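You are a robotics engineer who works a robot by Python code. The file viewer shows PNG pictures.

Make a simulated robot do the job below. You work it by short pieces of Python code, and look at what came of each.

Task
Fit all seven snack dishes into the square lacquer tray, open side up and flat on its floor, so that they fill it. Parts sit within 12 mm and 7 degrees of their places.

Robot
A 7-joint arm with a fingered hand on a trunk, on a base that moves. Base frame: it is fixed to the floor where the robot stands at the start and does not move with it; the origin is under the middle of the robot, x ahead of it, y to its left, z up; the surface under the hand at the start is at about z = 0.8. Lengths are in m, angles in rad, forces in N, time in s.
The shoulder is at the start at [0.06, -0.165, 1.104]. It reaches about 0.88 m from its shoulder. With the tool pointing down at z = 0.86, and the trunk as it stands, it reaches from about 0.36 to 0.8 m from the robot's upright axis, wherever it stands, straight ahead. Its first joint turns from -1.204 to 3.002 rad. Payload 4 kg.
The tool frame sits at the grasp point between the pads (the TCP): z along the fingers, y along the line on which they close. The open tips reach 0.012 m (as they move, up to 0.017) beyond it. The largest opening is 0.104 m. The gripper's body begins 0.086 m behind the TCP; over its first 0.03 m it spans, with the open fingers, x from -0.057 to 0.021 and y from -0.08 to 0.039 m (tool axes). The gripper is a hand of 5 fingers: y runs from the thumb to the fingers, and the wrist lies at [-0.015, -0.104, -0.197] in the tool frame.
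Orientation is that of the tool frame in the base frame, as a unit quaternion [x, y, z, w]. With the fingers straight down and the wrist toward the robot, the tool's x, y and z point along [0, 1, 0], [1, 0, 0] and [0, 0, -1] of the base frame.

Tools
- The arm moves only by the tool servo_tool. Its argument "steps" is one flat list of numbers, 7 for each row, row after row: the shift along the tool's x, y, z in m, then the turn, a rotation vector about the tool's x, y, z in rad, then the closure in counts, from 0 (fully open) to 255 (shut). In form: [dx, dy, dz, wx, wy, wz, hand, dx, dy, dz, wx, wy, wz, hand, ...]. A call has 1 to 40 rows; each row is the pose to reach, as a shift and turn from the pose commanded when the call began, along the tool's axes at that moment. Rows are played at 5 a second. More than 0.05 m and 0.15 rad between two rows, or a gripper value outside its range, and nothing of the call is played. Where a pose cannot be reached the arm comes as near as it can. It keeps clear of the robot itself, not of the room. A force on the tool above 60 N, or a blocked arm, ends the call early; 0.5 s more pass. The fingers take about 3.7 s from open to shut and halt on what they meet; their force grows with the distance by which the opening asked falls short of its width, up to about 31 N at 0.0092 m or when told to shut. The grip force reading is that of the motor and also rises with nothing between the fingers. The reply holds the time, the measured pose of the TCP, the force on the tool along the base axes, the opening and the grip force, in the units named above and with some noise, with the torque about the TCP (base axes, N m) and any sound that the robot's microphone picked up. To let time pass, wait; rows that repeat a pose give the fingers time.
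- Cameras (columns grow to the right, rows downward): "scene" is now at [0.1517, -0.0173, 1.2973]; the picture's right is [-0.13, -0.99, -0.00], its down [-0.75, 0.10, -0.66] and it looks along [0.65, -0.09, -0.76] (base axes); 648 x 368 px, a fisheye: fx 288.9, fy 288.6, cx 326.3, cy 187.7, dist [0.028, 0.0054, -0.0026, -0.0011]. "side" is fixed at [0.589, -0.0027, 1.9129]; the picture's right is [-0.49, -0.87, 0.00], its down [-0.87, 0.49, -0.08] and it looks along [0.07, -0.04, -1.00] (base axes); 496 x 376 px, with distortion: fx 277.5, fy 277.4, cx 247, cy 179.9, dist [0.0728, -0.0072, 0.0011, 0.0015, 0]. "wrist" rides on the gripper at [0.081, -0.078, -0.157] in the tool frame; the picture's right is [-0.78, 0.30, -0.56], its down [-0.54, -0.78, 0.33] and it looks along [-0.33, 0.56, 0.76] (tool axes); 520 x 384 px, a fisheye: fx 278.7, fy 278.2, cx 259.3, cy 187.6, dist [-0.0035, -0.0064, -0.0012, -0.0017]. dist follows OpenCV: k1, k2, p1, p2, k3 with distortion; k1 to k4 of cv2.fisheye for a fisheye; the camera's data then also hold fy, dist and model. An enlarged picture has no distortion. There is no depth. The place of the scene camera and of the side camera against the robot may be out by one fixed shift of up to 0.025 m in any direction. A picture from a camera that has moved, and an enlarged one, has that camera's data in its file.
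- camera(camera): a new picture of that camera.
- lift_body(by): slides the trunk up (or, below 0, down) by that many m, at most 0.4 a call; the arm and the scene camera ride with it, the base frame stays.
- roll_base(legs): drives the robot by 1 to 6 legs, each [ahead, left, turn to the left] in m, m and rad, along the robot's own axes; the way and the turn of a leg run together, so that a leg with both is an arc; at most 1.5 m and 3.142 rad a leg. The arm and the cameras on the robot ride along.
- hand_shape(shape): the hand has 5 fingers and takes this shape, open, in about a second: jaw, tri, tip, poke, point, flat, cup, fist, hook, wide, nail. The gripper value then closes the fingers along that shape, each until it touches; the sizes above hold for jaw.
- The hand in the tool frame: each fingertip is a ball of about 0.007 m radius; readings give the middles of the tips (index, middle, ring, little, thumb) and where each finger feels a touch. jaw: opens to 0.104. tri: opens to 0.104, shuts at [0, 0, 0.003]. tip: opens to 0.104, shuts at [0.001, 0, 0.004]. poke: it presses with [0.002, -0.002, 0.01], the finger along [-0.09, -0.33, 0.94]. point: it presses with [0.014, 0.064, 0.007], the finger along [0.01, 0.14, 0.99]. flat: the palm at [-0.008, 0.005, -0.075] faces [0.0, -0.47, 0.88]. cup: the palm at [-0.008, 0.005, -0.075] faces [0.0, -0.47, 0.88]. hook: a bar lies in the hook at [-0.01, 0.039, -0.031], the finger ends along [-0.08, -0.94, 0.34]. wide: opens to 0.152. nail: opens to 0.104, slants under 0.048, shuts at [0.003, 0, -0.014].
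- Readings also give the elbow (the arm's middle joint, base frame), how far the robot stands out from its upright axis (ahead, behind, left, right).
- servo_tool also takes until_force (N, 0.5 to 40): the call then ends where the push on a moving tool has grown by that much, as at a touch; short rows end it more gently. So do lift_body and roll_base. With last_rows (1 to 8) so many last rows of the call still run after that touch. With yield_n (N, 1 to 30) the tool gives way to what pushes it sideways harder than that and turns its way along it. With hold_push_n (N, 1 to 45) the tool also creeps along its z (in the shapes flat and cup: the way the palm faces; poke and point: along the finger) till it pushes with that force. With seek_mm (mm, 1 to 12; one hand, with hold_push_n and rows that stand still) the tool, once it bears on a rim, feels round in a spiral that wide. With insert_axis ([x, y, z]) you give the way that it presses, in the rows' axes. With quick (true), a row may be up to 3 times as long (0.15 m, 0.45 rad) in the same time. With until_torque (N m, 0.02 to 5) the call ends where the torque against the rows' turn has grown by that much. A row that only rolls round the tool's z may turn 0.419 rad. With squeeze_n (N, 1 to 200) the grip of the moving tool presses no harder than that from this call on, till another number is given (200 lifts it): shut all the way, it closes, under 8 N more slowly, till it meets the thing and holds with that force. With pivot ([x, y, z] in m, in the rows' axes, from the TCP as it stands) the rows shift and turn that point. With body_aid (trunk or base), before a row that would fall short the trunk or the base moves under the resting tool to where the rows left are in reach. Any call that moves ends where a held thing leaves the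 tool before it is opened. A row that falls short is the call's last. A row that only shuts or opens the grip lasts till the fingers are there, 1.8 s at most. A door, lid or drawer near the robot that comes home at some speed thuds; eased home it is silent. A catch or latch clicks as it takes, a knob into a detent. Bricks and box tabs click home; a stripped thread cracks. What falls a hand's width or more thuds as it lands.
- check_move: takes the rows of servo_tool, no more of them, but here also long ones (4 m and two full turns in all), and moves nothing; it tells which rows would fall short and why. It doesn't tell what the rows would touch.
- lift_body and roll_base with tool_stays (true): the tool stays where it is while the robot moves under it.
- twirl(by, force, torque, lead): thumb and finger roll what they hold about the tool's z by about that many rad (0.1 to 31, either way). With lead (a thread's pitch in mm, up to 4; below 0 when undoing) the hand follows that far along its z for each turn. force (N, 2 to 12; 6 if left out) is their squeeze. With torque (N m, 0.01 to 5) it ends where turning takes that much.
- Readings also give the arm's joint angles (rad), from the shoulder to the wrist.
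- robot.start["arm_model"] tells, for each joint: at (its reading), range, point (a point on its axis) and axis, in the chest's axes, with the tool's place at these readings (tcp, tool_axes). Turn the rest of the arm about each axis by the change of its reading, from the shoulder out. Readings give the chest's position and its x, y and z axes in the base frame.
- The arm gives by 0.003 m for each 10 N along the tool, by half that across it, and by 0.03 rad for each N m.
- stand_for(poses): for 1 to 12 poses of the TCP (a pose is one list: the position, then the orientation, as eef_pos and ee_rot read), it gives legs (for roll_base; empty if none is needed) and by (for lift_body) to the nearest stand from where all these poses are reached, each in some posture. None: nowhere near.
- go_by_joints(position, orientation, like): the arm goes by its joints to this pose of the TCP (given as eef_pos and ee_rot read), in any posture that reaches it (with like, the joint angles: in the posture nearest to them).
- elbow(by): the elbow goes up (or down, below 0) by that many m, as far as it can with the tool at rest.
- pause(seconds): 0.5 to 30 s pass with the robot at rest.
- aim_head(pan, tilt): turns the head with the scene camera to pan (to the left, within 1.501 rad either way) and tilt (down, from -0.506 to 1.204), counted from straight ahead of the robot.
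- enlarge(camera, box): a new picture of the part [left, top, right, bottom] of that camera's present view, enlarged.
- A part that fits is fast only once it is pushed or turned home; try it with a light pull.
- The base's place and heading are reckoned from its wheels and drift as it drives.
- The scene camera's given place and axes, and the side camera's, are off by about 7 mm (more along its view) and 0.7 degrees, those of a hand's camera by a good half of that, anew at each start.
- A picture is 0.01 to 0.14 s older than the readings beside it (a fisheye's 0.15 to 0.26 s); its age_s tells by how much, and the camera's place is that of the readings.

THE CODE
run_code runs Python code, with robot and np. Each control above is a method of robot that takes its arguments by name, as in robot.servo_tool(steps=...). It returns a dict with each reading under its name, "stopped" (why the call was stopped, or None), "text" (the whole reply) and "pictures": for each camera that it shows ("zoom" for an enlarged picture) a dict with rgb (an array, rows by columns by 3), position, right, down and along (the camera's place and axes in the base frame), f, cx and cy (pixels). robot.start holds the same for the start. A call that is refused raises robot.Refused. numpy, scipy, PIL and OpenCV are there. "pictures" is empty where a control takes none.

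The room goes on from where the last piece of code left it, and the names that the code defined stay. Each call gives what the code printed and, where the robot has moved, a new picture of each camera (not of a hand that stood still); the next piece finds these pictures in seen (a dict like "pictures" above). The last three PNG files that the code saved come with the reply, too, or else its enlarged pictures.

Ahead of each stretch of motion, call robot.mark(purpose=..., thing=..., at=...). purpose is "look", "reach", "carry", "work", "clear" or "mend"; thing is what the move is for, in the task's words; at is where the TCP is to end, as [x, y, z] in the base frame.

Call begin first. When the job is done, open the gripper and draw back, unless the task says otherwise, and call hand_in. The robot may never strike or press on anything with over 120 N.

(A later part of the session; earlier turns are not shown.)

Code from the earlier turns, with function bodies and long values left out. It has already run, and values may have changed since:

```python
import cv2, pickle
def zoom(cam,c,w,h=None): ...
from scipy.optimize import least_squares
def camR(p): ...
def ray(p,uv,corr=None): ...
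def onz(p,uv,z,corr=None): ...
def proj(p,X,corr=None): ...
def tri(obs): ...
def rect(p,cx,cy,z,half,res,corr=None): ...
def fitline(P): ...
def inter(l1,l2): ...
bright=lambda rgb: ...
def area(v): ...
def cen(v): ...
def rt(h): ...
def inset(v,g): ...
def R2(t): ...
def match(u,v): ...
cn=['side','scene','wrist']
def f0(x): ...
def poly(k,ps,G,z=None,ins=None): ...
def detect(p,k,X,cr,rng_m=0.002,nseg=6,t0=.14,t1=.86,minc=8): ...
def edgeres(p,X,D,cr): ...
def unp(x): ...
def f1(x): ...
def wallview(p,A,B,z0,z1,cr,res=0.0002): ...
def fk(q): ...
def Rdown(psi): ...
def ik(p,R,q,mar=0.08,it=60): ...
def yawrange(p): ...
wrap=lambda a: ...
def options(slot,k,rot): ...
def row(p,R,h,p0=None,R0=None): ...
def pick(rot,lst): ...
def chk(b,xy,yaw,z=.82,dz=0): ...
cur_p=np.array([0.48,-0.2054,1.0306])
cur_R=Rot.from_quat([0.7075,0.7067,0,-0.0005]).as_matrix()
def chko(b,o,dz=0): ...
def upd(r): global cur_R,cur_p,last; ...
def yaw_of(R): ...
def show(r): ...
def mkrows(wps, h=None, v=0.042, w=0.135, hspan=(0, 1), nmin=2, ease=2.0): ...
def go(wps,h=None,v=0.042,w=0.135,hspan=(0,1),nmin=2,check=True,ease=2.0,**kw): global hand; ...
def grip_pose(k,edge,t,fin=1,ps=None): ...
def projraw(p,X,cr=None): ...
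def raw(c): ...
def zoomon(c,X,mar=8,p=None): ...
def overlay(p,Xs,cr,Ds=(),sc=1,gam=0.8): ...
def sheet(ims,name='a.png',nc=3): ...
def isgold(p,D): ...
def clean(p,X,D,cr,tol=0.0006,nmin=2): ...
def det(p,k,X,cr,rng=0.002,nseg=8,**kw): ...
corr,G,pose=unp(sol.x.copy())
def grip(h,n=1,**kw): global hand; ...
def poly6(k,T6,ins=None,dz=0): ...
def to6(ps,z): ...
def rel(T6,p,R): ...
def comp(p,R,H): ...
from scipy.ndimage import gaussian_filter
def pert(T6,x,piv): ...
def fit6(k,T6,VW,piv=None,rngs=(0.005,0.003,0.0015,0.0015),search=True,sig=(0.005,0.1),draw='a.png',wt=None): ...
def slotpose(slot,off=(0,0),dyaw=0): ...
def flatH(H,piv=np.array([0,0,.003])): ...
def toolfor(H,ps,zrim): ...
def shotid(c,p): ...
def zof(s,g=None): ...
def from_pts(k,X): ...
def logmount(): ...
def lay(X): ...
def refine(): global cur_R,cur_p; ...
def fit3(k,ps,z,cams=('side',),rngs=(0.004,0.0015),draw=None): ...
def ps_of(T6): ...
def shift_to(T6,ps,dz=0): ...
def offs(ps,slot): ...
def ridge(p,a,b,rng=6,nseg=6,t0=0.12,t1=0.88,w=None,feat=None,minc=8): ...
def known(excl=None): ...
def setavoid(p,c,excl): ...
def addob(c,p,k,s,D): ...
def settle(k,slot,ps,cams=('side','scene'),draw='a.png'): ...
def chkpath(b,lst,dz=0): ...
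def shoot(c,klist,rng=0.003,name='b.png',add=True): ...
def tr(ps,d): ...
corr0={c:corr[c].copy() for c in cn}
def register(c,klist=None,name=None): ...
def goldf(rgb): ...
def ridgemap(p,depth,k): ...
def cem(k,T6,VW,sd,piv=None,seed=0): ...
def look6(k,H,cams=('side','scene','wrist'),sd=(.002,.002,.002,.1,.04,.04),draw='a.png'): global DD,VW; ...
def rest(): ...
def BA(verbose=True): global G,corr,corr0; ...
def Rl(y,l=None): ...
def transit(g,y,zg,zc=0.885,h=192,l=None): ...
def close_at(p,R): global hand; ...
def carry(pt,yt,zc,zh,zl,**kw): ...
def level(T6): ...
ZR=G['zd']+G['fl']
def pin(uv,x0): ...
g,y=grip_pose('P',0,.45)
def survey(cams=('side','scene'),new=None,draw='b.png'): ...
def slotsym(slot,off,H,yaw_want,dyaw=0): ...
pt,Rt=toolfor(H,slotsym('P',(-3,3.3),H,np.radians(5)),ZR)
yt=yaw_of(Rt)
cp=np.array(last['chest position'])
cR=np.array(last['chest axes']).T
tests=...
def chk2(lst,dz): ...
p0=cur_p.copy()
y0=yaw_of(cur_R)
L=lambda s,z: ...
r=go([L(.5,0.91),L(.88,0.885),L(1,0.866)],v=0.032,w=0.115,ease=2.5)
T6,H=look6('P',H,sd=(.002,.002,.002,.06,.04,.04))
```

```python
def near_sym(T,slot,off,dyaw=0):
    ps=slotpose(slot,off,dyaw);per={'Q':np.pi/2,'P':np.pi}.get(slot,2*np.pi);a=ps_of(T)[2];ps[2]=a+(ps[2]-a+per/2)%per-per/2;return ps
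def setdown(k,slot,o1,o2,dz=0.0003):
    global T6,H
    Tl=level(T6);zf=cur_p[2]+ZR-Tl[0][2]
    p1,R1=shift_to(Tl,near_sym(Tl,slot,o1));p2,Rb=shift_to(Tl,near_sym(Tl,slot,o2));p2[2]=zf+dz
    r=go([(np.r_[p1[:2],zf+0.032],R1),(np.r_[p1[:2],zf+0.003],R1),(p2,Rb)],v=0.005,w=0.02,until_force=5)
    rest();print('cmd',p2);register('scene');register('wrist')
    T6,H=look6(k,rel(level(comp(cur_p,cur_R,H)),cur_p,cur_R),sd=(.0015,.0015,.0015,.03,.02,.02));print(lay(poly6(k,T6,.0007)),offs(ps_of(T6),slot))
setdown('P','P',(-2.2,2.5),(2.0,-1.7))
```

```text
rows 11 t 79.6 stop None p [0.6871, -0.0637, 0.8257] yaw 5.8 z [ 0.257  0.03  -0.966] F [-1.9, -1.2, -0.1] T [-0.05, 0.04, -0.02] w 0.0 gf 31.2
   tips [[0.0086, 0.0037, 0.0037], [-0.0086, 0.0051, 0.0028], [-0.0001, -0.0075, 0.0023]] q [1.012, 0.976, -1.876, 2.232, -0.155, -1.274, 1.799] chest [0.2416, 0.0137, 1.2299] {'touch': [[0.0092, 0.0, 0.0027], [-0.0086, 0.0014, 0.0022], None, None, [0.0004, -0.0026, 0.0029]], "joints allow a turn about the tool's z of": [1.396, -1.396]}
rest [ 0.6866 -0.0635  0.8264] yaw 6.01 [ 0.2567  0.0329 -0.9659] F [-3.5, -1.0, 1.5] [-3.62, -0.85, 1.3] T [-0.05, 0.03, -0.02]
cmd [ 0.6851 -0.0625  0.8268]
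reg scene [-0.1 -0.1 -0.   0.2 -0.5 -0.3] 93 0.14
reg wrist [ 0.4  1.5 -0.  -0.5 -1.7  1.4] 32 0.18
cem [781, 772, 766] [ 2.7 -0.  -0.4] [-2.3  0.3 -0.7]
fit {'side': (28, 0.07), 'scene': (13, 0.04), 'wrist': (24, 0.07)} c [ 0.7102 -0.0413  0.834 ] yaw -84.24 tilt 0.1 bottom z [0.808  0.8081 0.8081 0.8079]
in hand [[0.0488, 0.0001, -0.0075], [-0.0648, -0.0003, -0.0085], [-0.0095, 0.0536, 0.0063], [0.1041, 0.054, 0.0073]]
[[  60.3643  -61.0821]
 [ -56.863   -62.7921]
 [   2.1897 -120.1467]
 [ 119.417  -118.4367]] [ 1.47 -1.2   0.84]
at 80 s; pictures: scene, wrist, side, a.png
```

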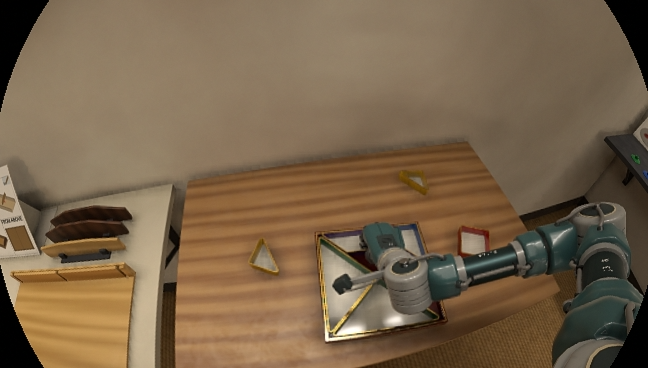

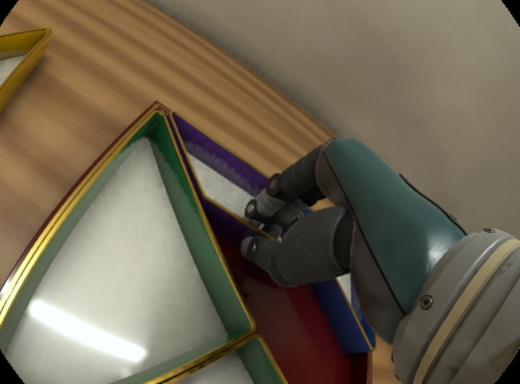

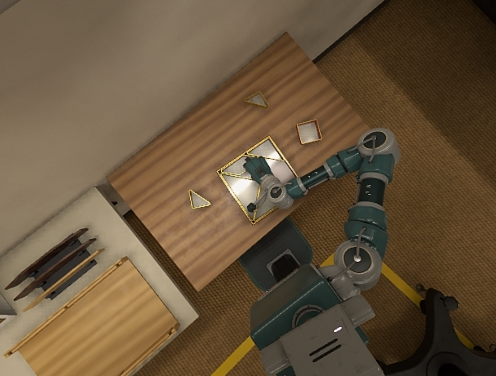

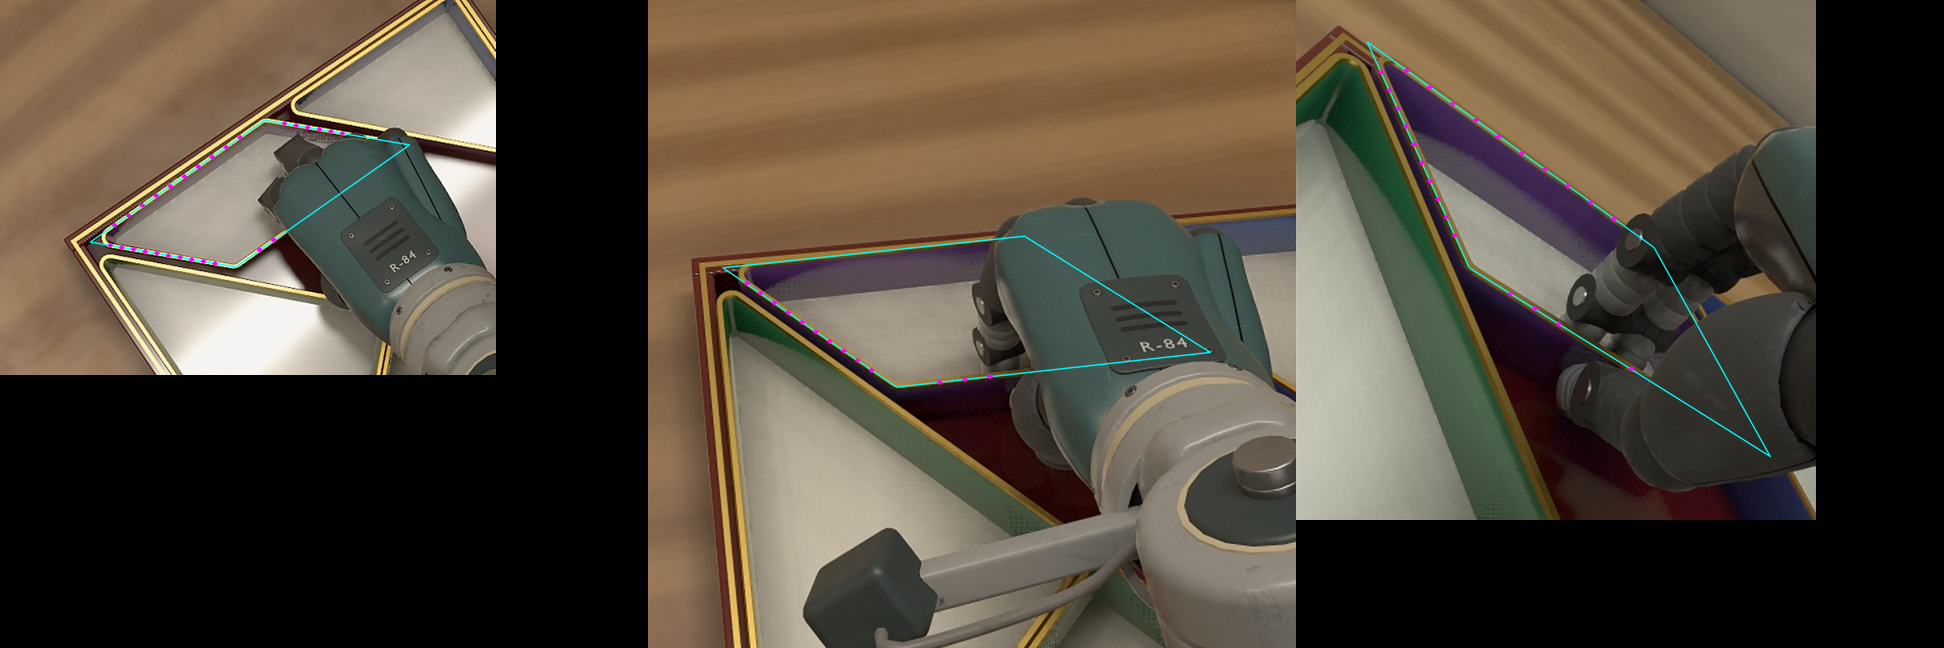

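```python
psP=ps_of(T6)
g,y=grip_pose('S1',2,.36);print(g,np.degrees(y))
robot.mark(purpose='clear',thing='purple parallelogram dish',at=[float(cur_p[0]),float(cur_p[1]),0.866])
r=grip(208);refine()
robot.mark(purpose='reach',thing='small yellow triangular dish',at=[float(g[0]),float(g[1]),0.819])
r=transit(g,y,0.821,h=205,zc=0.878)
refine();print('err',cur_p-np.r_[g,.821])
corr['wrist']=corr0['wrist'].copy()
survey(new=('P','P',psP))
X=poly('S1',pose['S1'],G);sheet([overlay(zoomon(c,X,mar=12),[X],corr[c]) for c in cn])
```

```text
[0.6487 0.1803] -18.081778739237443
t 82.7 stop None p [0.6872, -0.0634, 0.8261] yaw 6.1 z [ 0.258  0.035 -0.966] F [0.1, 0.4, -0.5] T [0.02, -0.02, -0.02] w 0.0194 gf 0.1
   tips [[0.0088, 0.0154, 0.0041], [-0.0075, 0.0164, 0.0045], [-0.0002, -0.018, 0.0031]] q [1.011, 0.977, -1.876, 2.236, -0.159, -1.274, 1.799] chest [0.243, 0.0156, 1.2287] {'mean force': [-0.46, -0.29, -0.05], "joints allow a turn about the tool's z of": [1.396, -1.396]}
rows 15 t 86.0 stop None p [0.6482, 0.1791, 0.8197] yaw -18.1 z [ 0.247 -0.083 -0.966] F [0.6, 0.4, 0.5] T [0.0, -0.02, 0.0] w 0.0203 gf 0.2
   tips [[0.0087, 0.0169, 0.0039], [-0.0084, 0.0176, 0.0042], [-0.0002, -0.018, 0.0031]] q [1.084, -0.031, -1.916, 1.703, 0.351, -1.97, 2.251] chest [0.2422, 0.0183, 1.2286] {"joints allow a turn about the tool's z of": [0.698, -2.094]}
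err [ 0.0004 -0.0022 -0.0011]
reg scene [-0.1 -0.1  0.1  0.3 -1.  -2. ] 68 0.19
tray {'side': 25, 'scene': 17} 0.12 [0.31 0.22 0.1 ]
L1 {'side': 11, 'scene': 14} 0.11 [ 1.86  2.97 -0.21]
L2 {'side': 7, 'scene': 26} 0.08 [1.97 2.05 0.08]
M {'side': 30, 'scene': 0} 0.06 [-2.29 -1.24 -0.07]
P {'side': 33, 'scene': 0} 0.04 [ 1.74 -1.18  0.44]
at 86 s; pictures: scene, wrist, side, b.png, a.png
```

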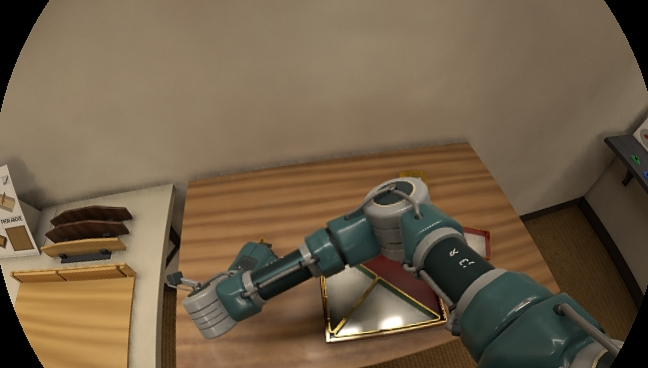

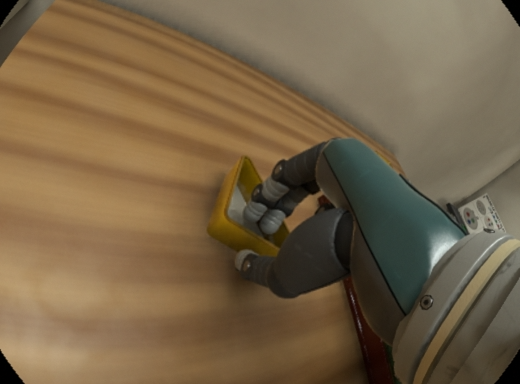

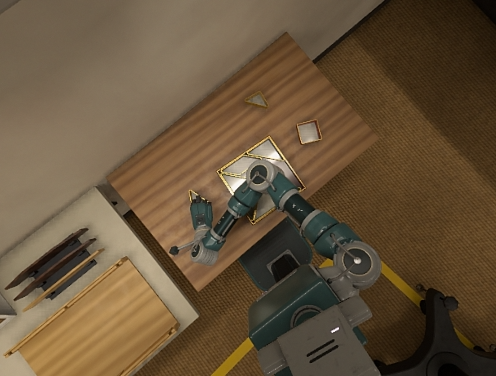

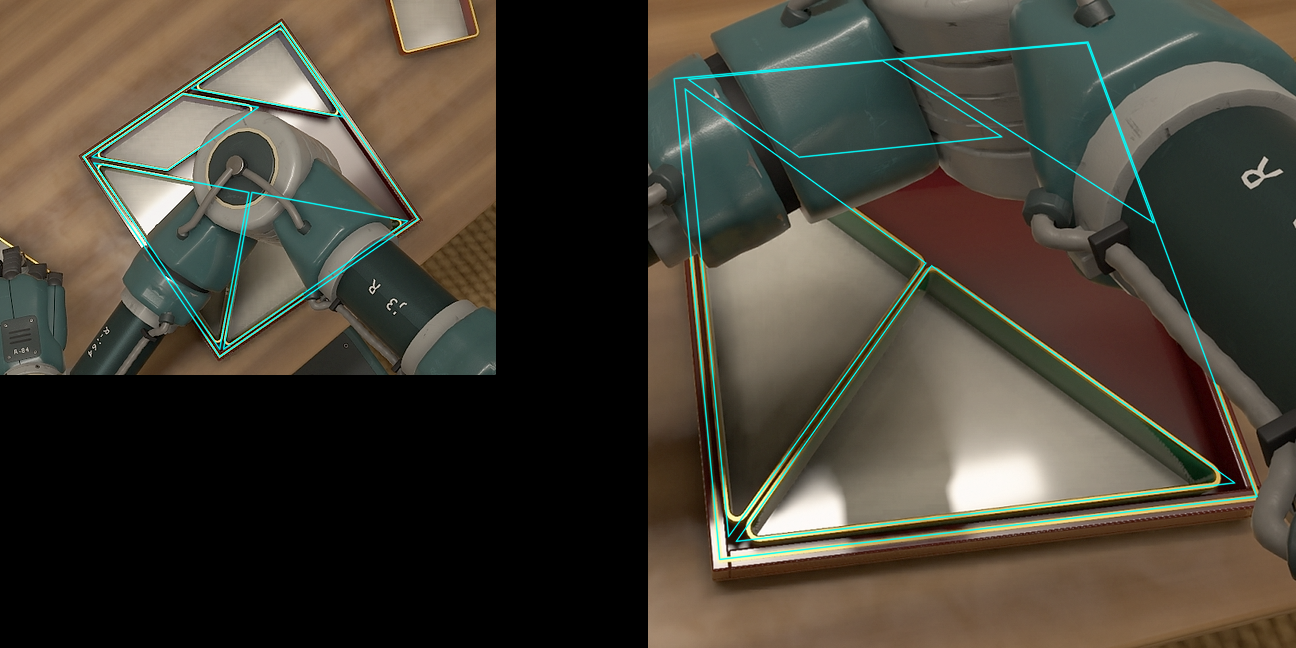

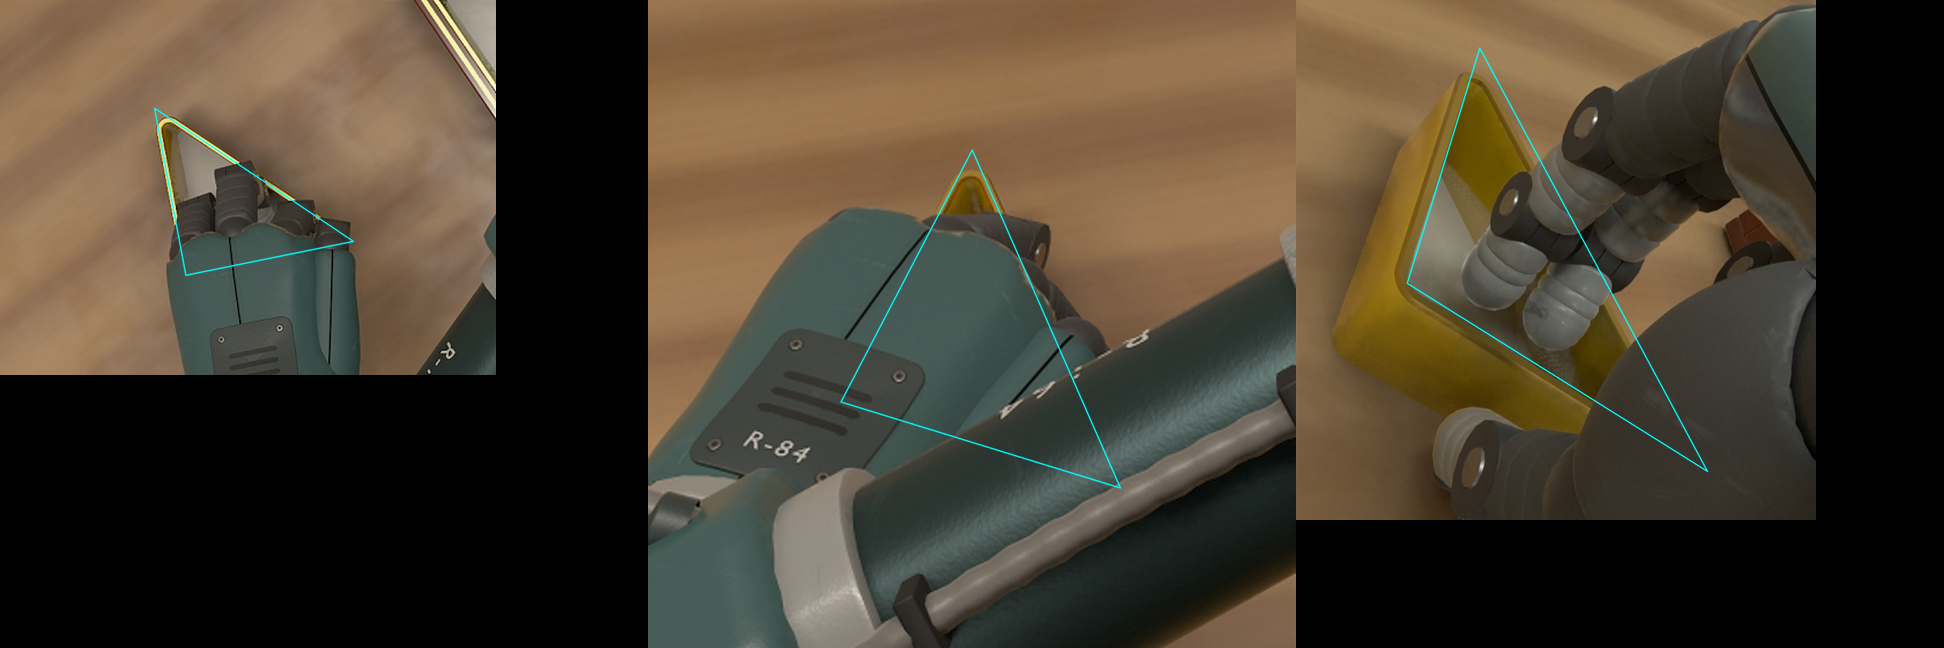

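```python
r=close_at(np.r_[g,0.819],Rl(y))
assert r['grasp_force']>20
H=rel(to6(pose['S1'],G['zd']),cur_p,cur_R);print(poly6('S1',H))
pt,Rt=toolfor(H,slotpose('Sb',(-2,2.5)),ZR);yt=yaw_of(Rt);print(pt,np.degrees(yt))
robot.mark(purpose='carry',thing='small yellow triangular dish',at=[float(v) for v in pt])
r=carry(pt,yt,0.88,0.865,0.858,v=0.03,w=0.115,ease=2.5)
rest();register('scene');register('wrist')
T6=comp(cur_p,cur_R,H);X=poly6('S1',T6);VW={c:setavoid(zoomon(c,np.vstack([X,X-[0,0,.026]]),mar=5),c,'S1') for c in cn}
sheet([overlay(VW[c],[X],corr[c]) for c in cn]);sheet([overlay(VW[c],[],corr[c]) for c in cn],'b.png');print(offs(ps_of(T6),'Sb'))
```

```text
t 87.8 stop None p [0.6468, 0.1807, 0.8189] yaw -18.1 z [ 0.247 -0.083 -0.966] F [0.1, -0.2, -0.4] T [0.02, -0.01, 0.02] w 0.0008 gf 31.1
   tips [[0.0084, 0.004, 0.0032], [-0.0088, 0.0051, 0.003], [0.0, -0.0072, 0.0008]] q [1.061, -0.03, -1.897, 1.696, 0.323, -1.976, 2.229] chest [0.2423, 0.0182, 1.2285] {'touch': [[0.0073, -0.0003, 0.0014], [-0.0086, 0.0009, 0.0022], None, None, [0.0, -0.0034, 0.002]], "joints allow a turn about the tool's z of": [0.698, -2.094]}
[[-0.0504  0.0023 -0.0065]
 [ 0.0272  0.0771  0.0134]
 [ 0.0271  0.0022 -0.0068]]
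[ 0.6438 -0.1     0.8271] 49.89686437218528
rows 13 t 90.8 stop None p [0.645, -0.1007, 0.8627] yaw 50.1 z [ 0.163  0.206 -0.965] F [-0.8, 0.0, -0.6] T [0.01, 0.02, 0.01] w 0.0 gf 30.3
   tips [[0.008, 0.0041, 0.0046], [-0.0077, 0.0035, 0.0027], [0.0004, -0.0078, 0.0016]] q [1.412, 1.389, -2.19, 2.243, -0.079, -0.244, 1.237] chest [0.2425, 0.0137, 1.2286] {'touch': [[0.0079, 0.0005, 0.0031], [-0.0079, 0.0004, 0.0019], None, None, [-0.0005, -0.0028, 0.0028]], "joints allow a turn about the tool's z of": [2.443, -0.175]}
rest [ 0.6447 -0.1012  0.8624] yaw 49.96 [ 0.1669  0.2043 -0.9646] F [0.0, -0.6, -0.9] [0.43, -0.27, -0.47] T [-0.01, 0.01, 0.0]
reg scene [-0.  -0.2  0.2 -0.1 -1.3 -2.2] 128 0.17
reg wrist [ 0.9 -0.5  0.2 -2.6 -7.7  3. ] 74 0.22
[-3.23  1.71  0.11]
at 91 s; pictures: scene, wrist, side, a.png, b.png
```

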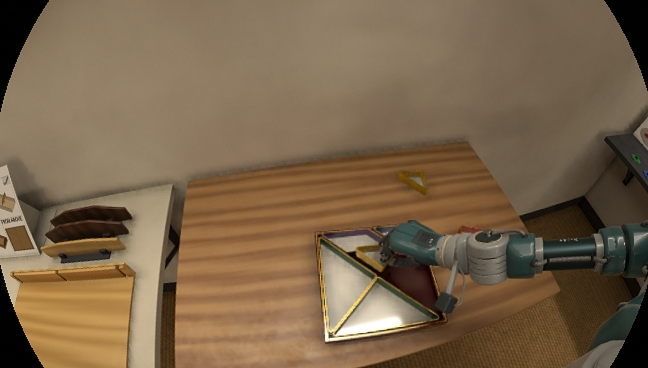

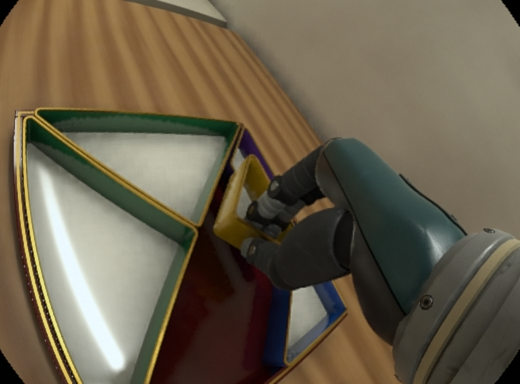

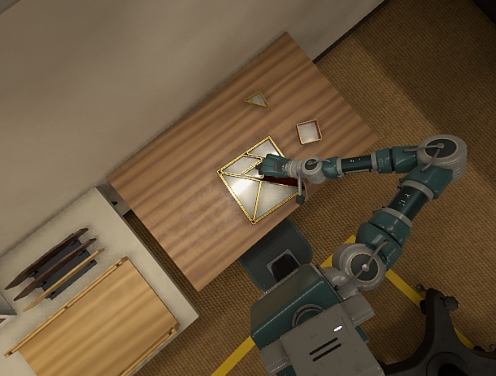

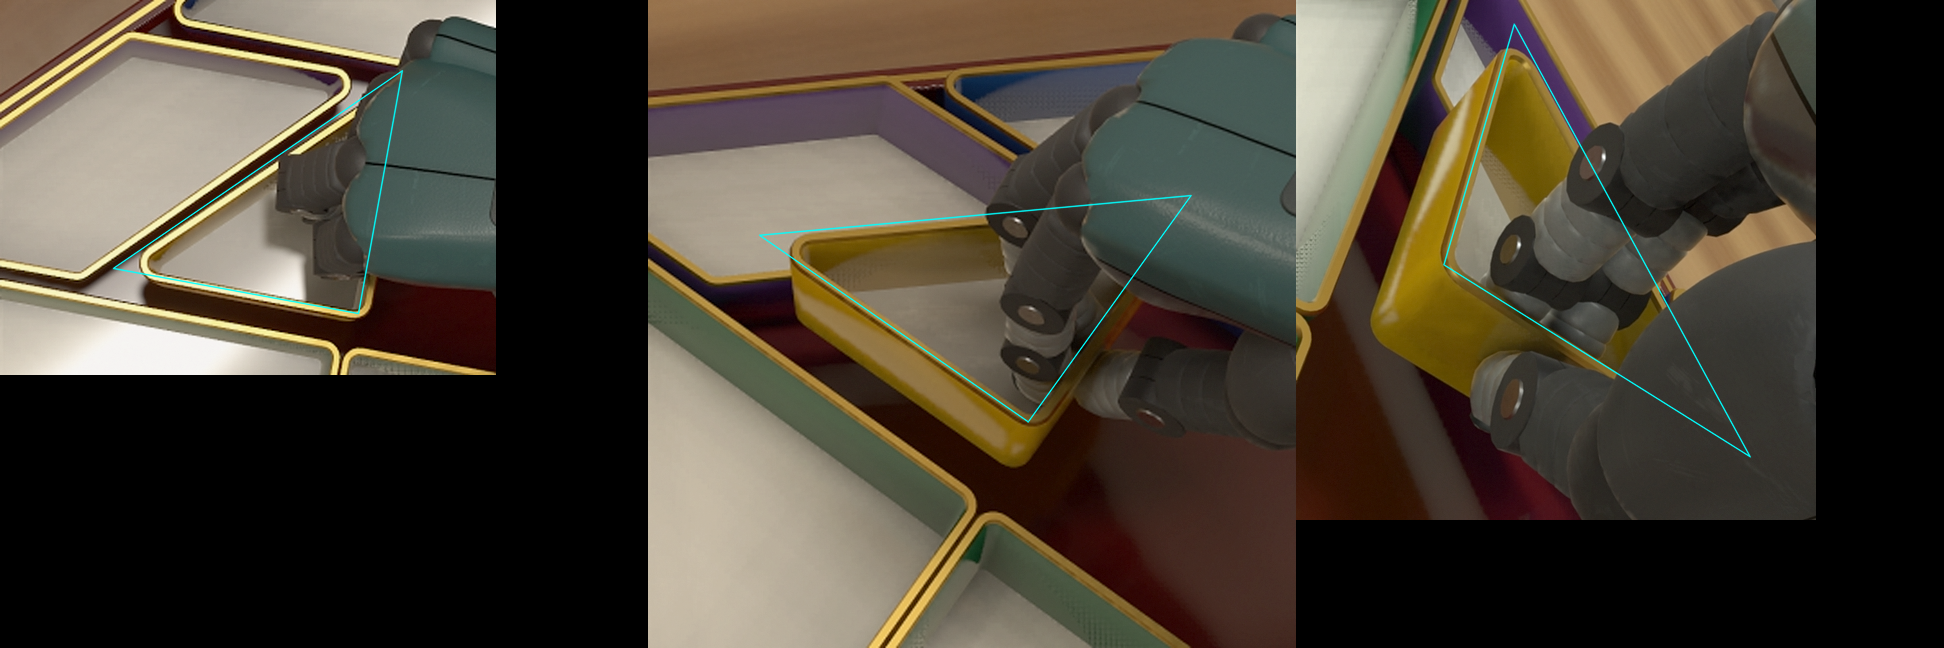

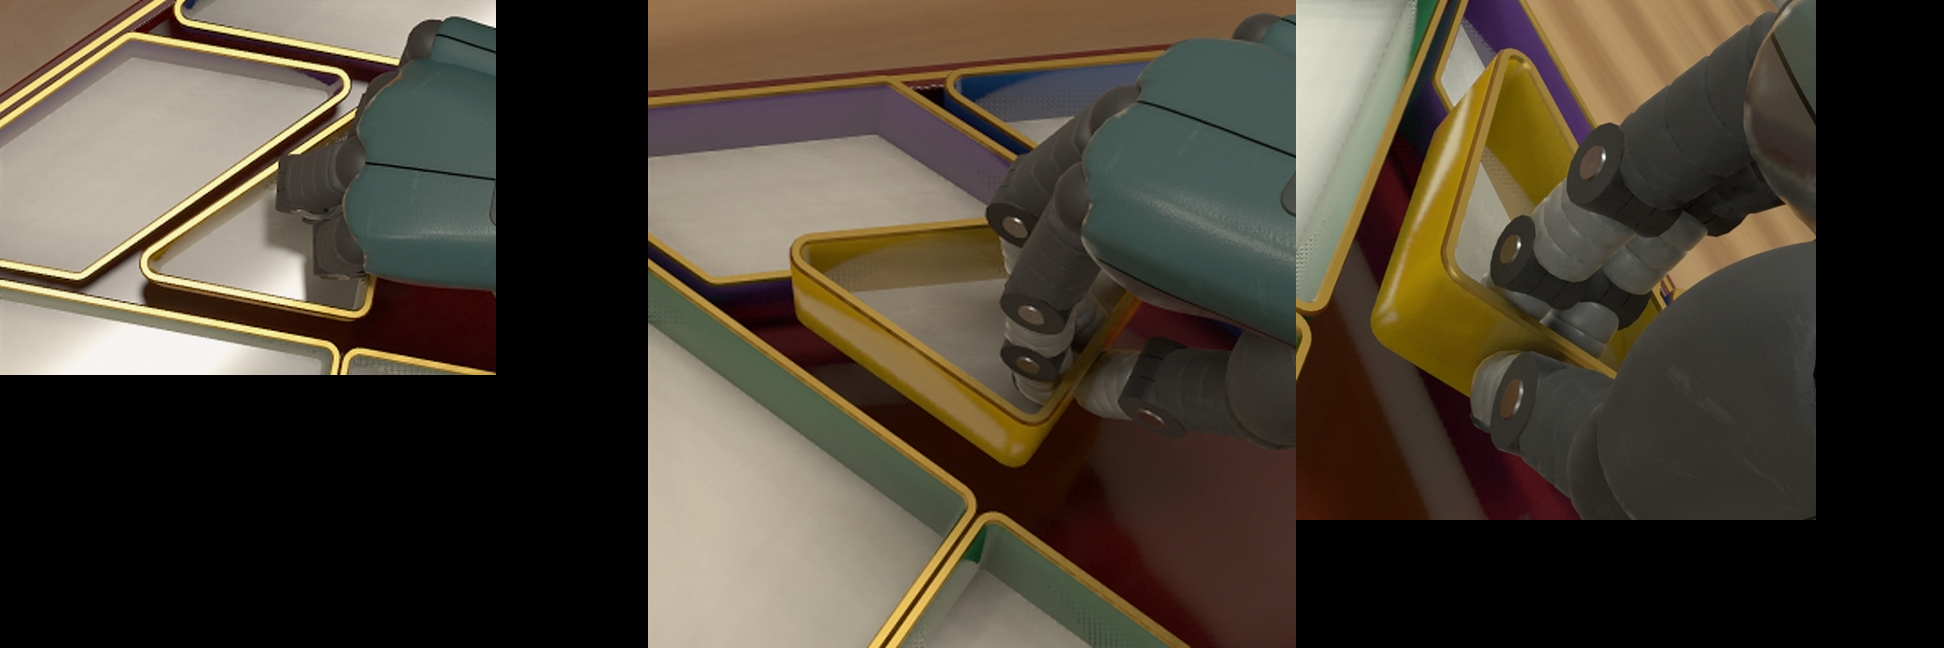

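```python
def manual(k,T6,pts):
    piv=cur_p.copy();D_={c:np.array([(e,u,v,10) for e,u,v in l],float) for c,l in pts.items()}
    f=lambda x:np.concatenate([edgeres(VW[c],poly6(k,pert(T6,x,piv)),D,corr[c])/(.0006 if c=='wrist' else .0003) for c,D in D_.items()]+[x[:3]/.004,x[3:]/.06])
    s_=least_squares(f,np.zeros(6),loss='soft_l1',x_scale=[.001]*3+[.01]*3);print('res',s_.fun.round(1));return pert(T6,s_.x,piv)
Tm=manual('S1',T6,{'side':[(0,180,236),(0,260,179),(0,340,122),(1,180,285),(1,330,312),(2,372,290)],
'scene':[(0,202,233),(0,322,223),(1,202,300),(1,332,393),(2,480,300),(2,417,392)],'wrist':[(0,259,115),(1,187,120),(1,159,220),(2,194,299),(2,294,361)]})
print(offs(ps_of(Tm),'Sb'),poly6('S1',Tm))
def ridgemap(p,depth,k):
    px=p['f']/depth;F=goldf(p['rgb']);out=[]
    if k[0]=='S': a=p['rgb'].astype(float);F=0.7*a[...,0]+0.3*a[...,1]-0.6*a[...,2]
    for s in ((.0025,.001) if k[0]!='S' else (.0014,.0007)):
        m=np.clip(gaussian_filter(F,px*s)-gaussian_filter(F,px*s*2.2),-4,6 if s>.0012 else 9)
        if p.get('avoid') is not None: m=np.where(cv2.dilate(p['avoid'],np.ones((3,3),np.uint8))>0,np.minimum(m,0),m)
        out.append(m)
    return out
T6,H=look6('S1',H,sd=(.002,.002,.002,.03,.02,.03));print(offs(ps_of(T6),'Sb'),poly6('S1',T6))
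```

```text
res [-1.4 -0.3  0.7 -0.5  0.2 -0.2  1.  -0.2 -0.6  1.5 -0.2  0.5 -2.7 -0.2 -0.5 -0.5 -0.3 -0.7 -0.3  0.4  0.2 -0.1  0.2]
[-4.19  4.76  0.66] [[ 0.6812 -0.1342  0.8706]
 [ 0.6704 -0.0252  0.8725]
 [ 0.6213 -0.085   0.8712]]
cem [608, 546, 554] [ 1.3 -1.8  0.3] [ 0.5 -1.4 -0.3]
fit {'side': (16, 0.05), 'scene': (15, 0.08), 'wrist': (14, 0.21)} c [ 0.6587 -0.0819  0.8716] yaw 94.65 tilt 0.7 bottom z [0.8458 0.845  0.8459]
in hand [[-0.0496, -0.0, -0.0099], [0.0275, 0.0749, 0.0117], [0.0279, 0.0004, -0.0096]]
[-4.7   4.12 -0.31] [[ 0.681  -0.1351  0.8718]
 [ 0.6721 -0.0258  0.871 ]
 [ 0.6219 -0.0849  0.8719]]
at 91 s; pictures: a.png
```

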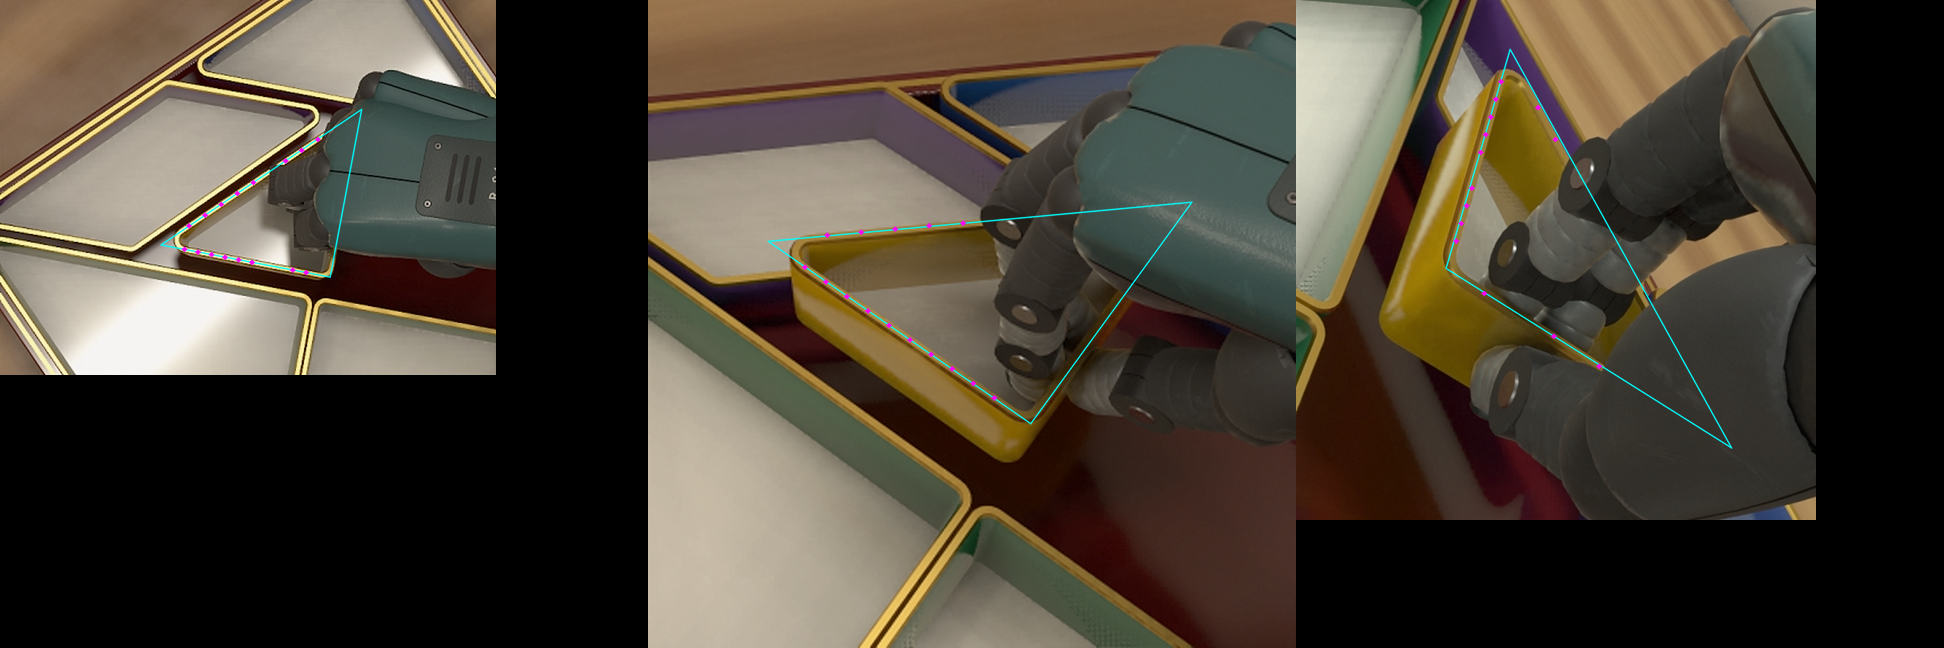

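```python
setdown('S1','Sb',(-2.8,3.0),(5.2,-1.7),dz=0.001)
```

```text
rows 12 t 94.1 stop None p [0.6492, -0.0894, 0.8273] yaw 50.5 z [ 0.163  0.207 -0.965] F [-1.8, -1.6, 1.2] T [-0.01, -0.02, 0.06] w 0.0 gf 30.9
   tips [[0.0066, 0.0036, 0.0029], [-0.0094, 0.0024, 0.0017], [0.0004, -0.0078, 0.0016]] q [1.168, 1.302, -2.012, 2.15, -0.283, -0.257, 1.403] chest [0.2422, 0.0138, 1.2286] {'touch': [[0.0065, 0.0007, 0.0029], [-0.0086, -0.0015, 0.002], None, None, [0.0005, -0.0036, 0.004]], "joints allow a turn about the tool's z of": [2.443, -4.712]}
rest [ 0.6496 -0.0896  0.8263] yaw 50.57 [ 0.1651  0.2068 -0.9643] F [-1.6, -1.1, 2.8] [-1.74, -0.43, 1.54] T [-0.01, -0.04, 0.05]
cmd [ 0.6498 -0.0908  0.8258]
reg scene [-0.4 -0.2  0.5 -0.4 -0.6 -3. ] 129 0.19
reg wrist [  2.   -0.1  -0.   -3.7 -11.    2.6] 61 0.23
cem [892, 892, 892] [-1.8 -1.2  0.5] [ 0.8 -0.3  0.8]
fit {'side': (18, 0.05), 'scene': (15, 0.04), 'wrist': (16, 0.14)} c [ 0.6641 -0.0719  0.8355] yaw 94.29 tilt 0.6 bottom z [0.809  0.81   0.8096]
in hand [[-0.0507, -0.0019, -0.0097], [0.025, 0.0747, 0.0105], [0.0267, -0.0001, -0.0096]]
[[-53.3794 -60.3683]
 [ 62.4469 -61.7236]
 [  5.2104  -3.1301]] [ 4.76 -2.14 -0.67]
at 95 s; pictures: scene, wrist, side, a.png
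```

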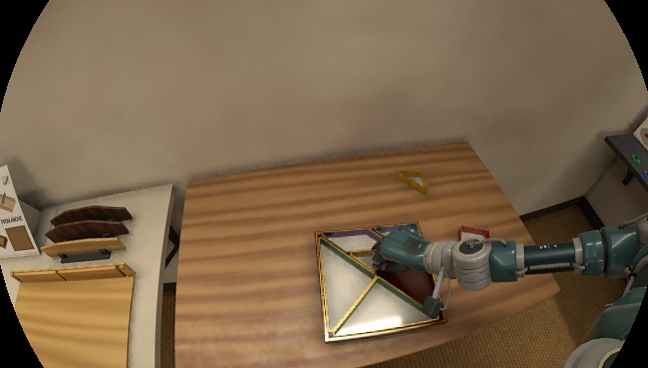

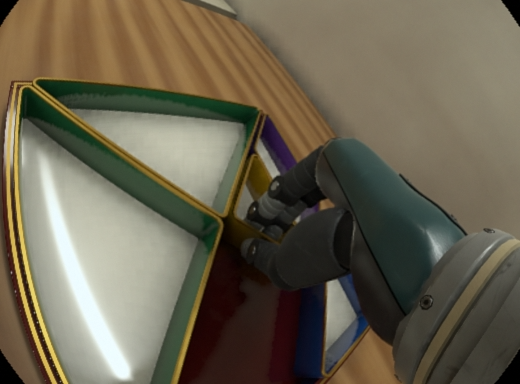

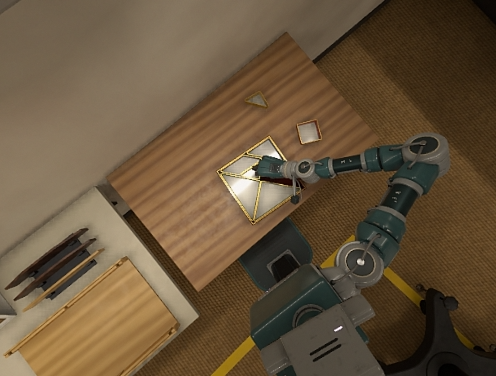

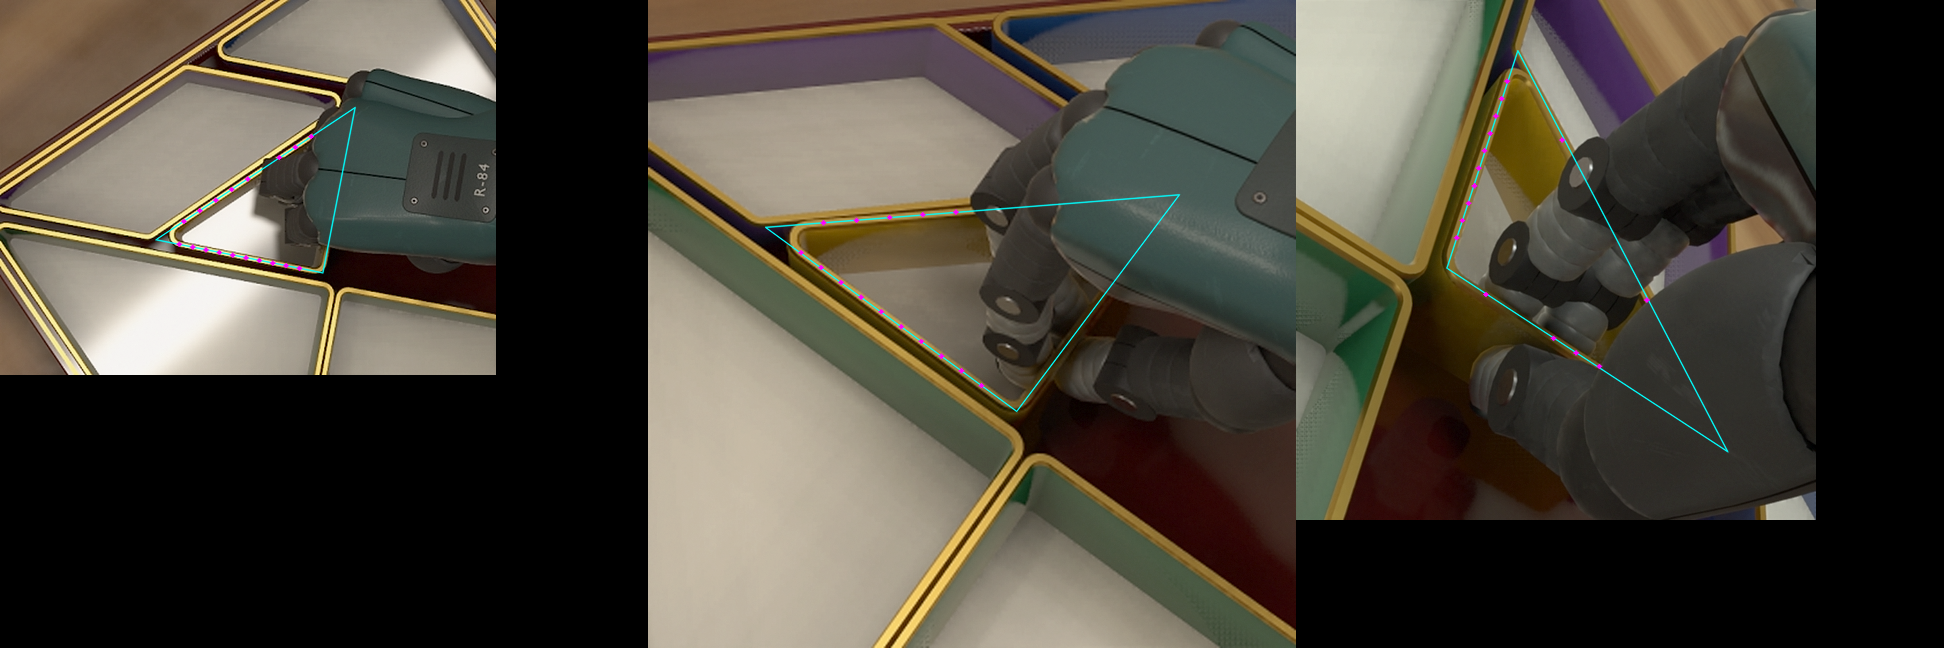

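```python
psS=ps_of(T6)
e=min(range(4),key=lambda e:abs(wrap(grip_pose('Q',e,.5)[1]-np.radians(74))));g,y=grip_pose('Q',e,.48);print(e,g,np.degrees(y))
robot.mark(purpose='clear',thing='small yellow triangular dish',at=[float(cur_p[0]),float(cur_p[1]),0.866])
r=grip(212);refine()
robot.mark(purpose='reach',thing='red square dish',at=[float(g[0]),float(g[1]),0.819])
LEAN=np.radians(16)
r=transit(g,y,0.821,h=200,zc=0.878)
refine();print('err',cur_p-np.r_[g,.821])
corr['wrist']=corr0['wrist'].copy()
survey(new=('S1','Sb',psS))
_=fit3('Q',pose['Q'],G['zd'],cams=('side','scene'),draw='a.png')
```

```text
1 [ 0.6818 -0.3773] 74.03030603235698
t 96.2 stop None p [0.6495, -0.089, 0.827] yaw 50.4 z [ 0.165  0.208 -0.964] F [-0.1, 0.3, 0.3] T [-0.03, -0.02, -0.01] w 0.0189 gf 0.0
   tips [[0.009, 0.0156, 0.0045], [-0.0089, 0.0149, 0.0041], [0.0003, -0.0172, 0.002]] q [1.164, 1.302, -2.011, 2.15, -0.284, -0.258, 1.407] chest [0.2426, 0.0139, 1.2286] {'mean force': [-0.35, -0.07, 1.07], "joints allow a turn about the tool's z of": [2.443, -4.712]}
rows 17 t 103.2 stop None p [0.6812, -0.3781, 0.8215] yaw 74.0 z [ 0.075  0.265 -0.961] F [0.0, 0.1, -0.7] T [0.0, 0.02, 0.02] w 0.0234 gf 0.1
   tips [[0.0086, 0.0177, 0.0034], [-0.0089, 0.0183, 0.0034], [0.0004, -0.0192, 0.0018]] q [0.168, 1.377, -0.695, 1.213, 2.606, -1.155, -1.969] chest [0.2416, 0.0112, 1.2283] {"joints allow a turn about the tool's z of": [0.349, -1.571]}
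err [0.     0.0005 0.0008]
reg scene [ 0.1 -0.3  0.5 -0.5 -0.4 -0.5] 160 0.16
tray {'side': 37, 'scene': 29} 0.18 [0.18 0.07 0.04]
L1 {'side': 27, 'scene': 30} 0.14 [ 2.03  2.47 -0.11]
L2 {'side': 29, 'scene': 30} 0.08 [2.47 2.15 0.17]
M {'side': 30, 'scene': 20} 0.11 [-1.92 -1.51  0.02]
P {'side': 40, 'scene': 30} 0.12 [ 2.54 -1.76 -0.  ]
S1 {'side': 30, 'scene': 30} 0.13 [ 5.58 -2.69 -0.11]
Q {'side': (32, 0.08), 'scene': (29, 0.05)} moved mm [-0.2 -0. ] deg 0.01
at 103 s; pictures: scene, wrist, side, b.png, a.png
```

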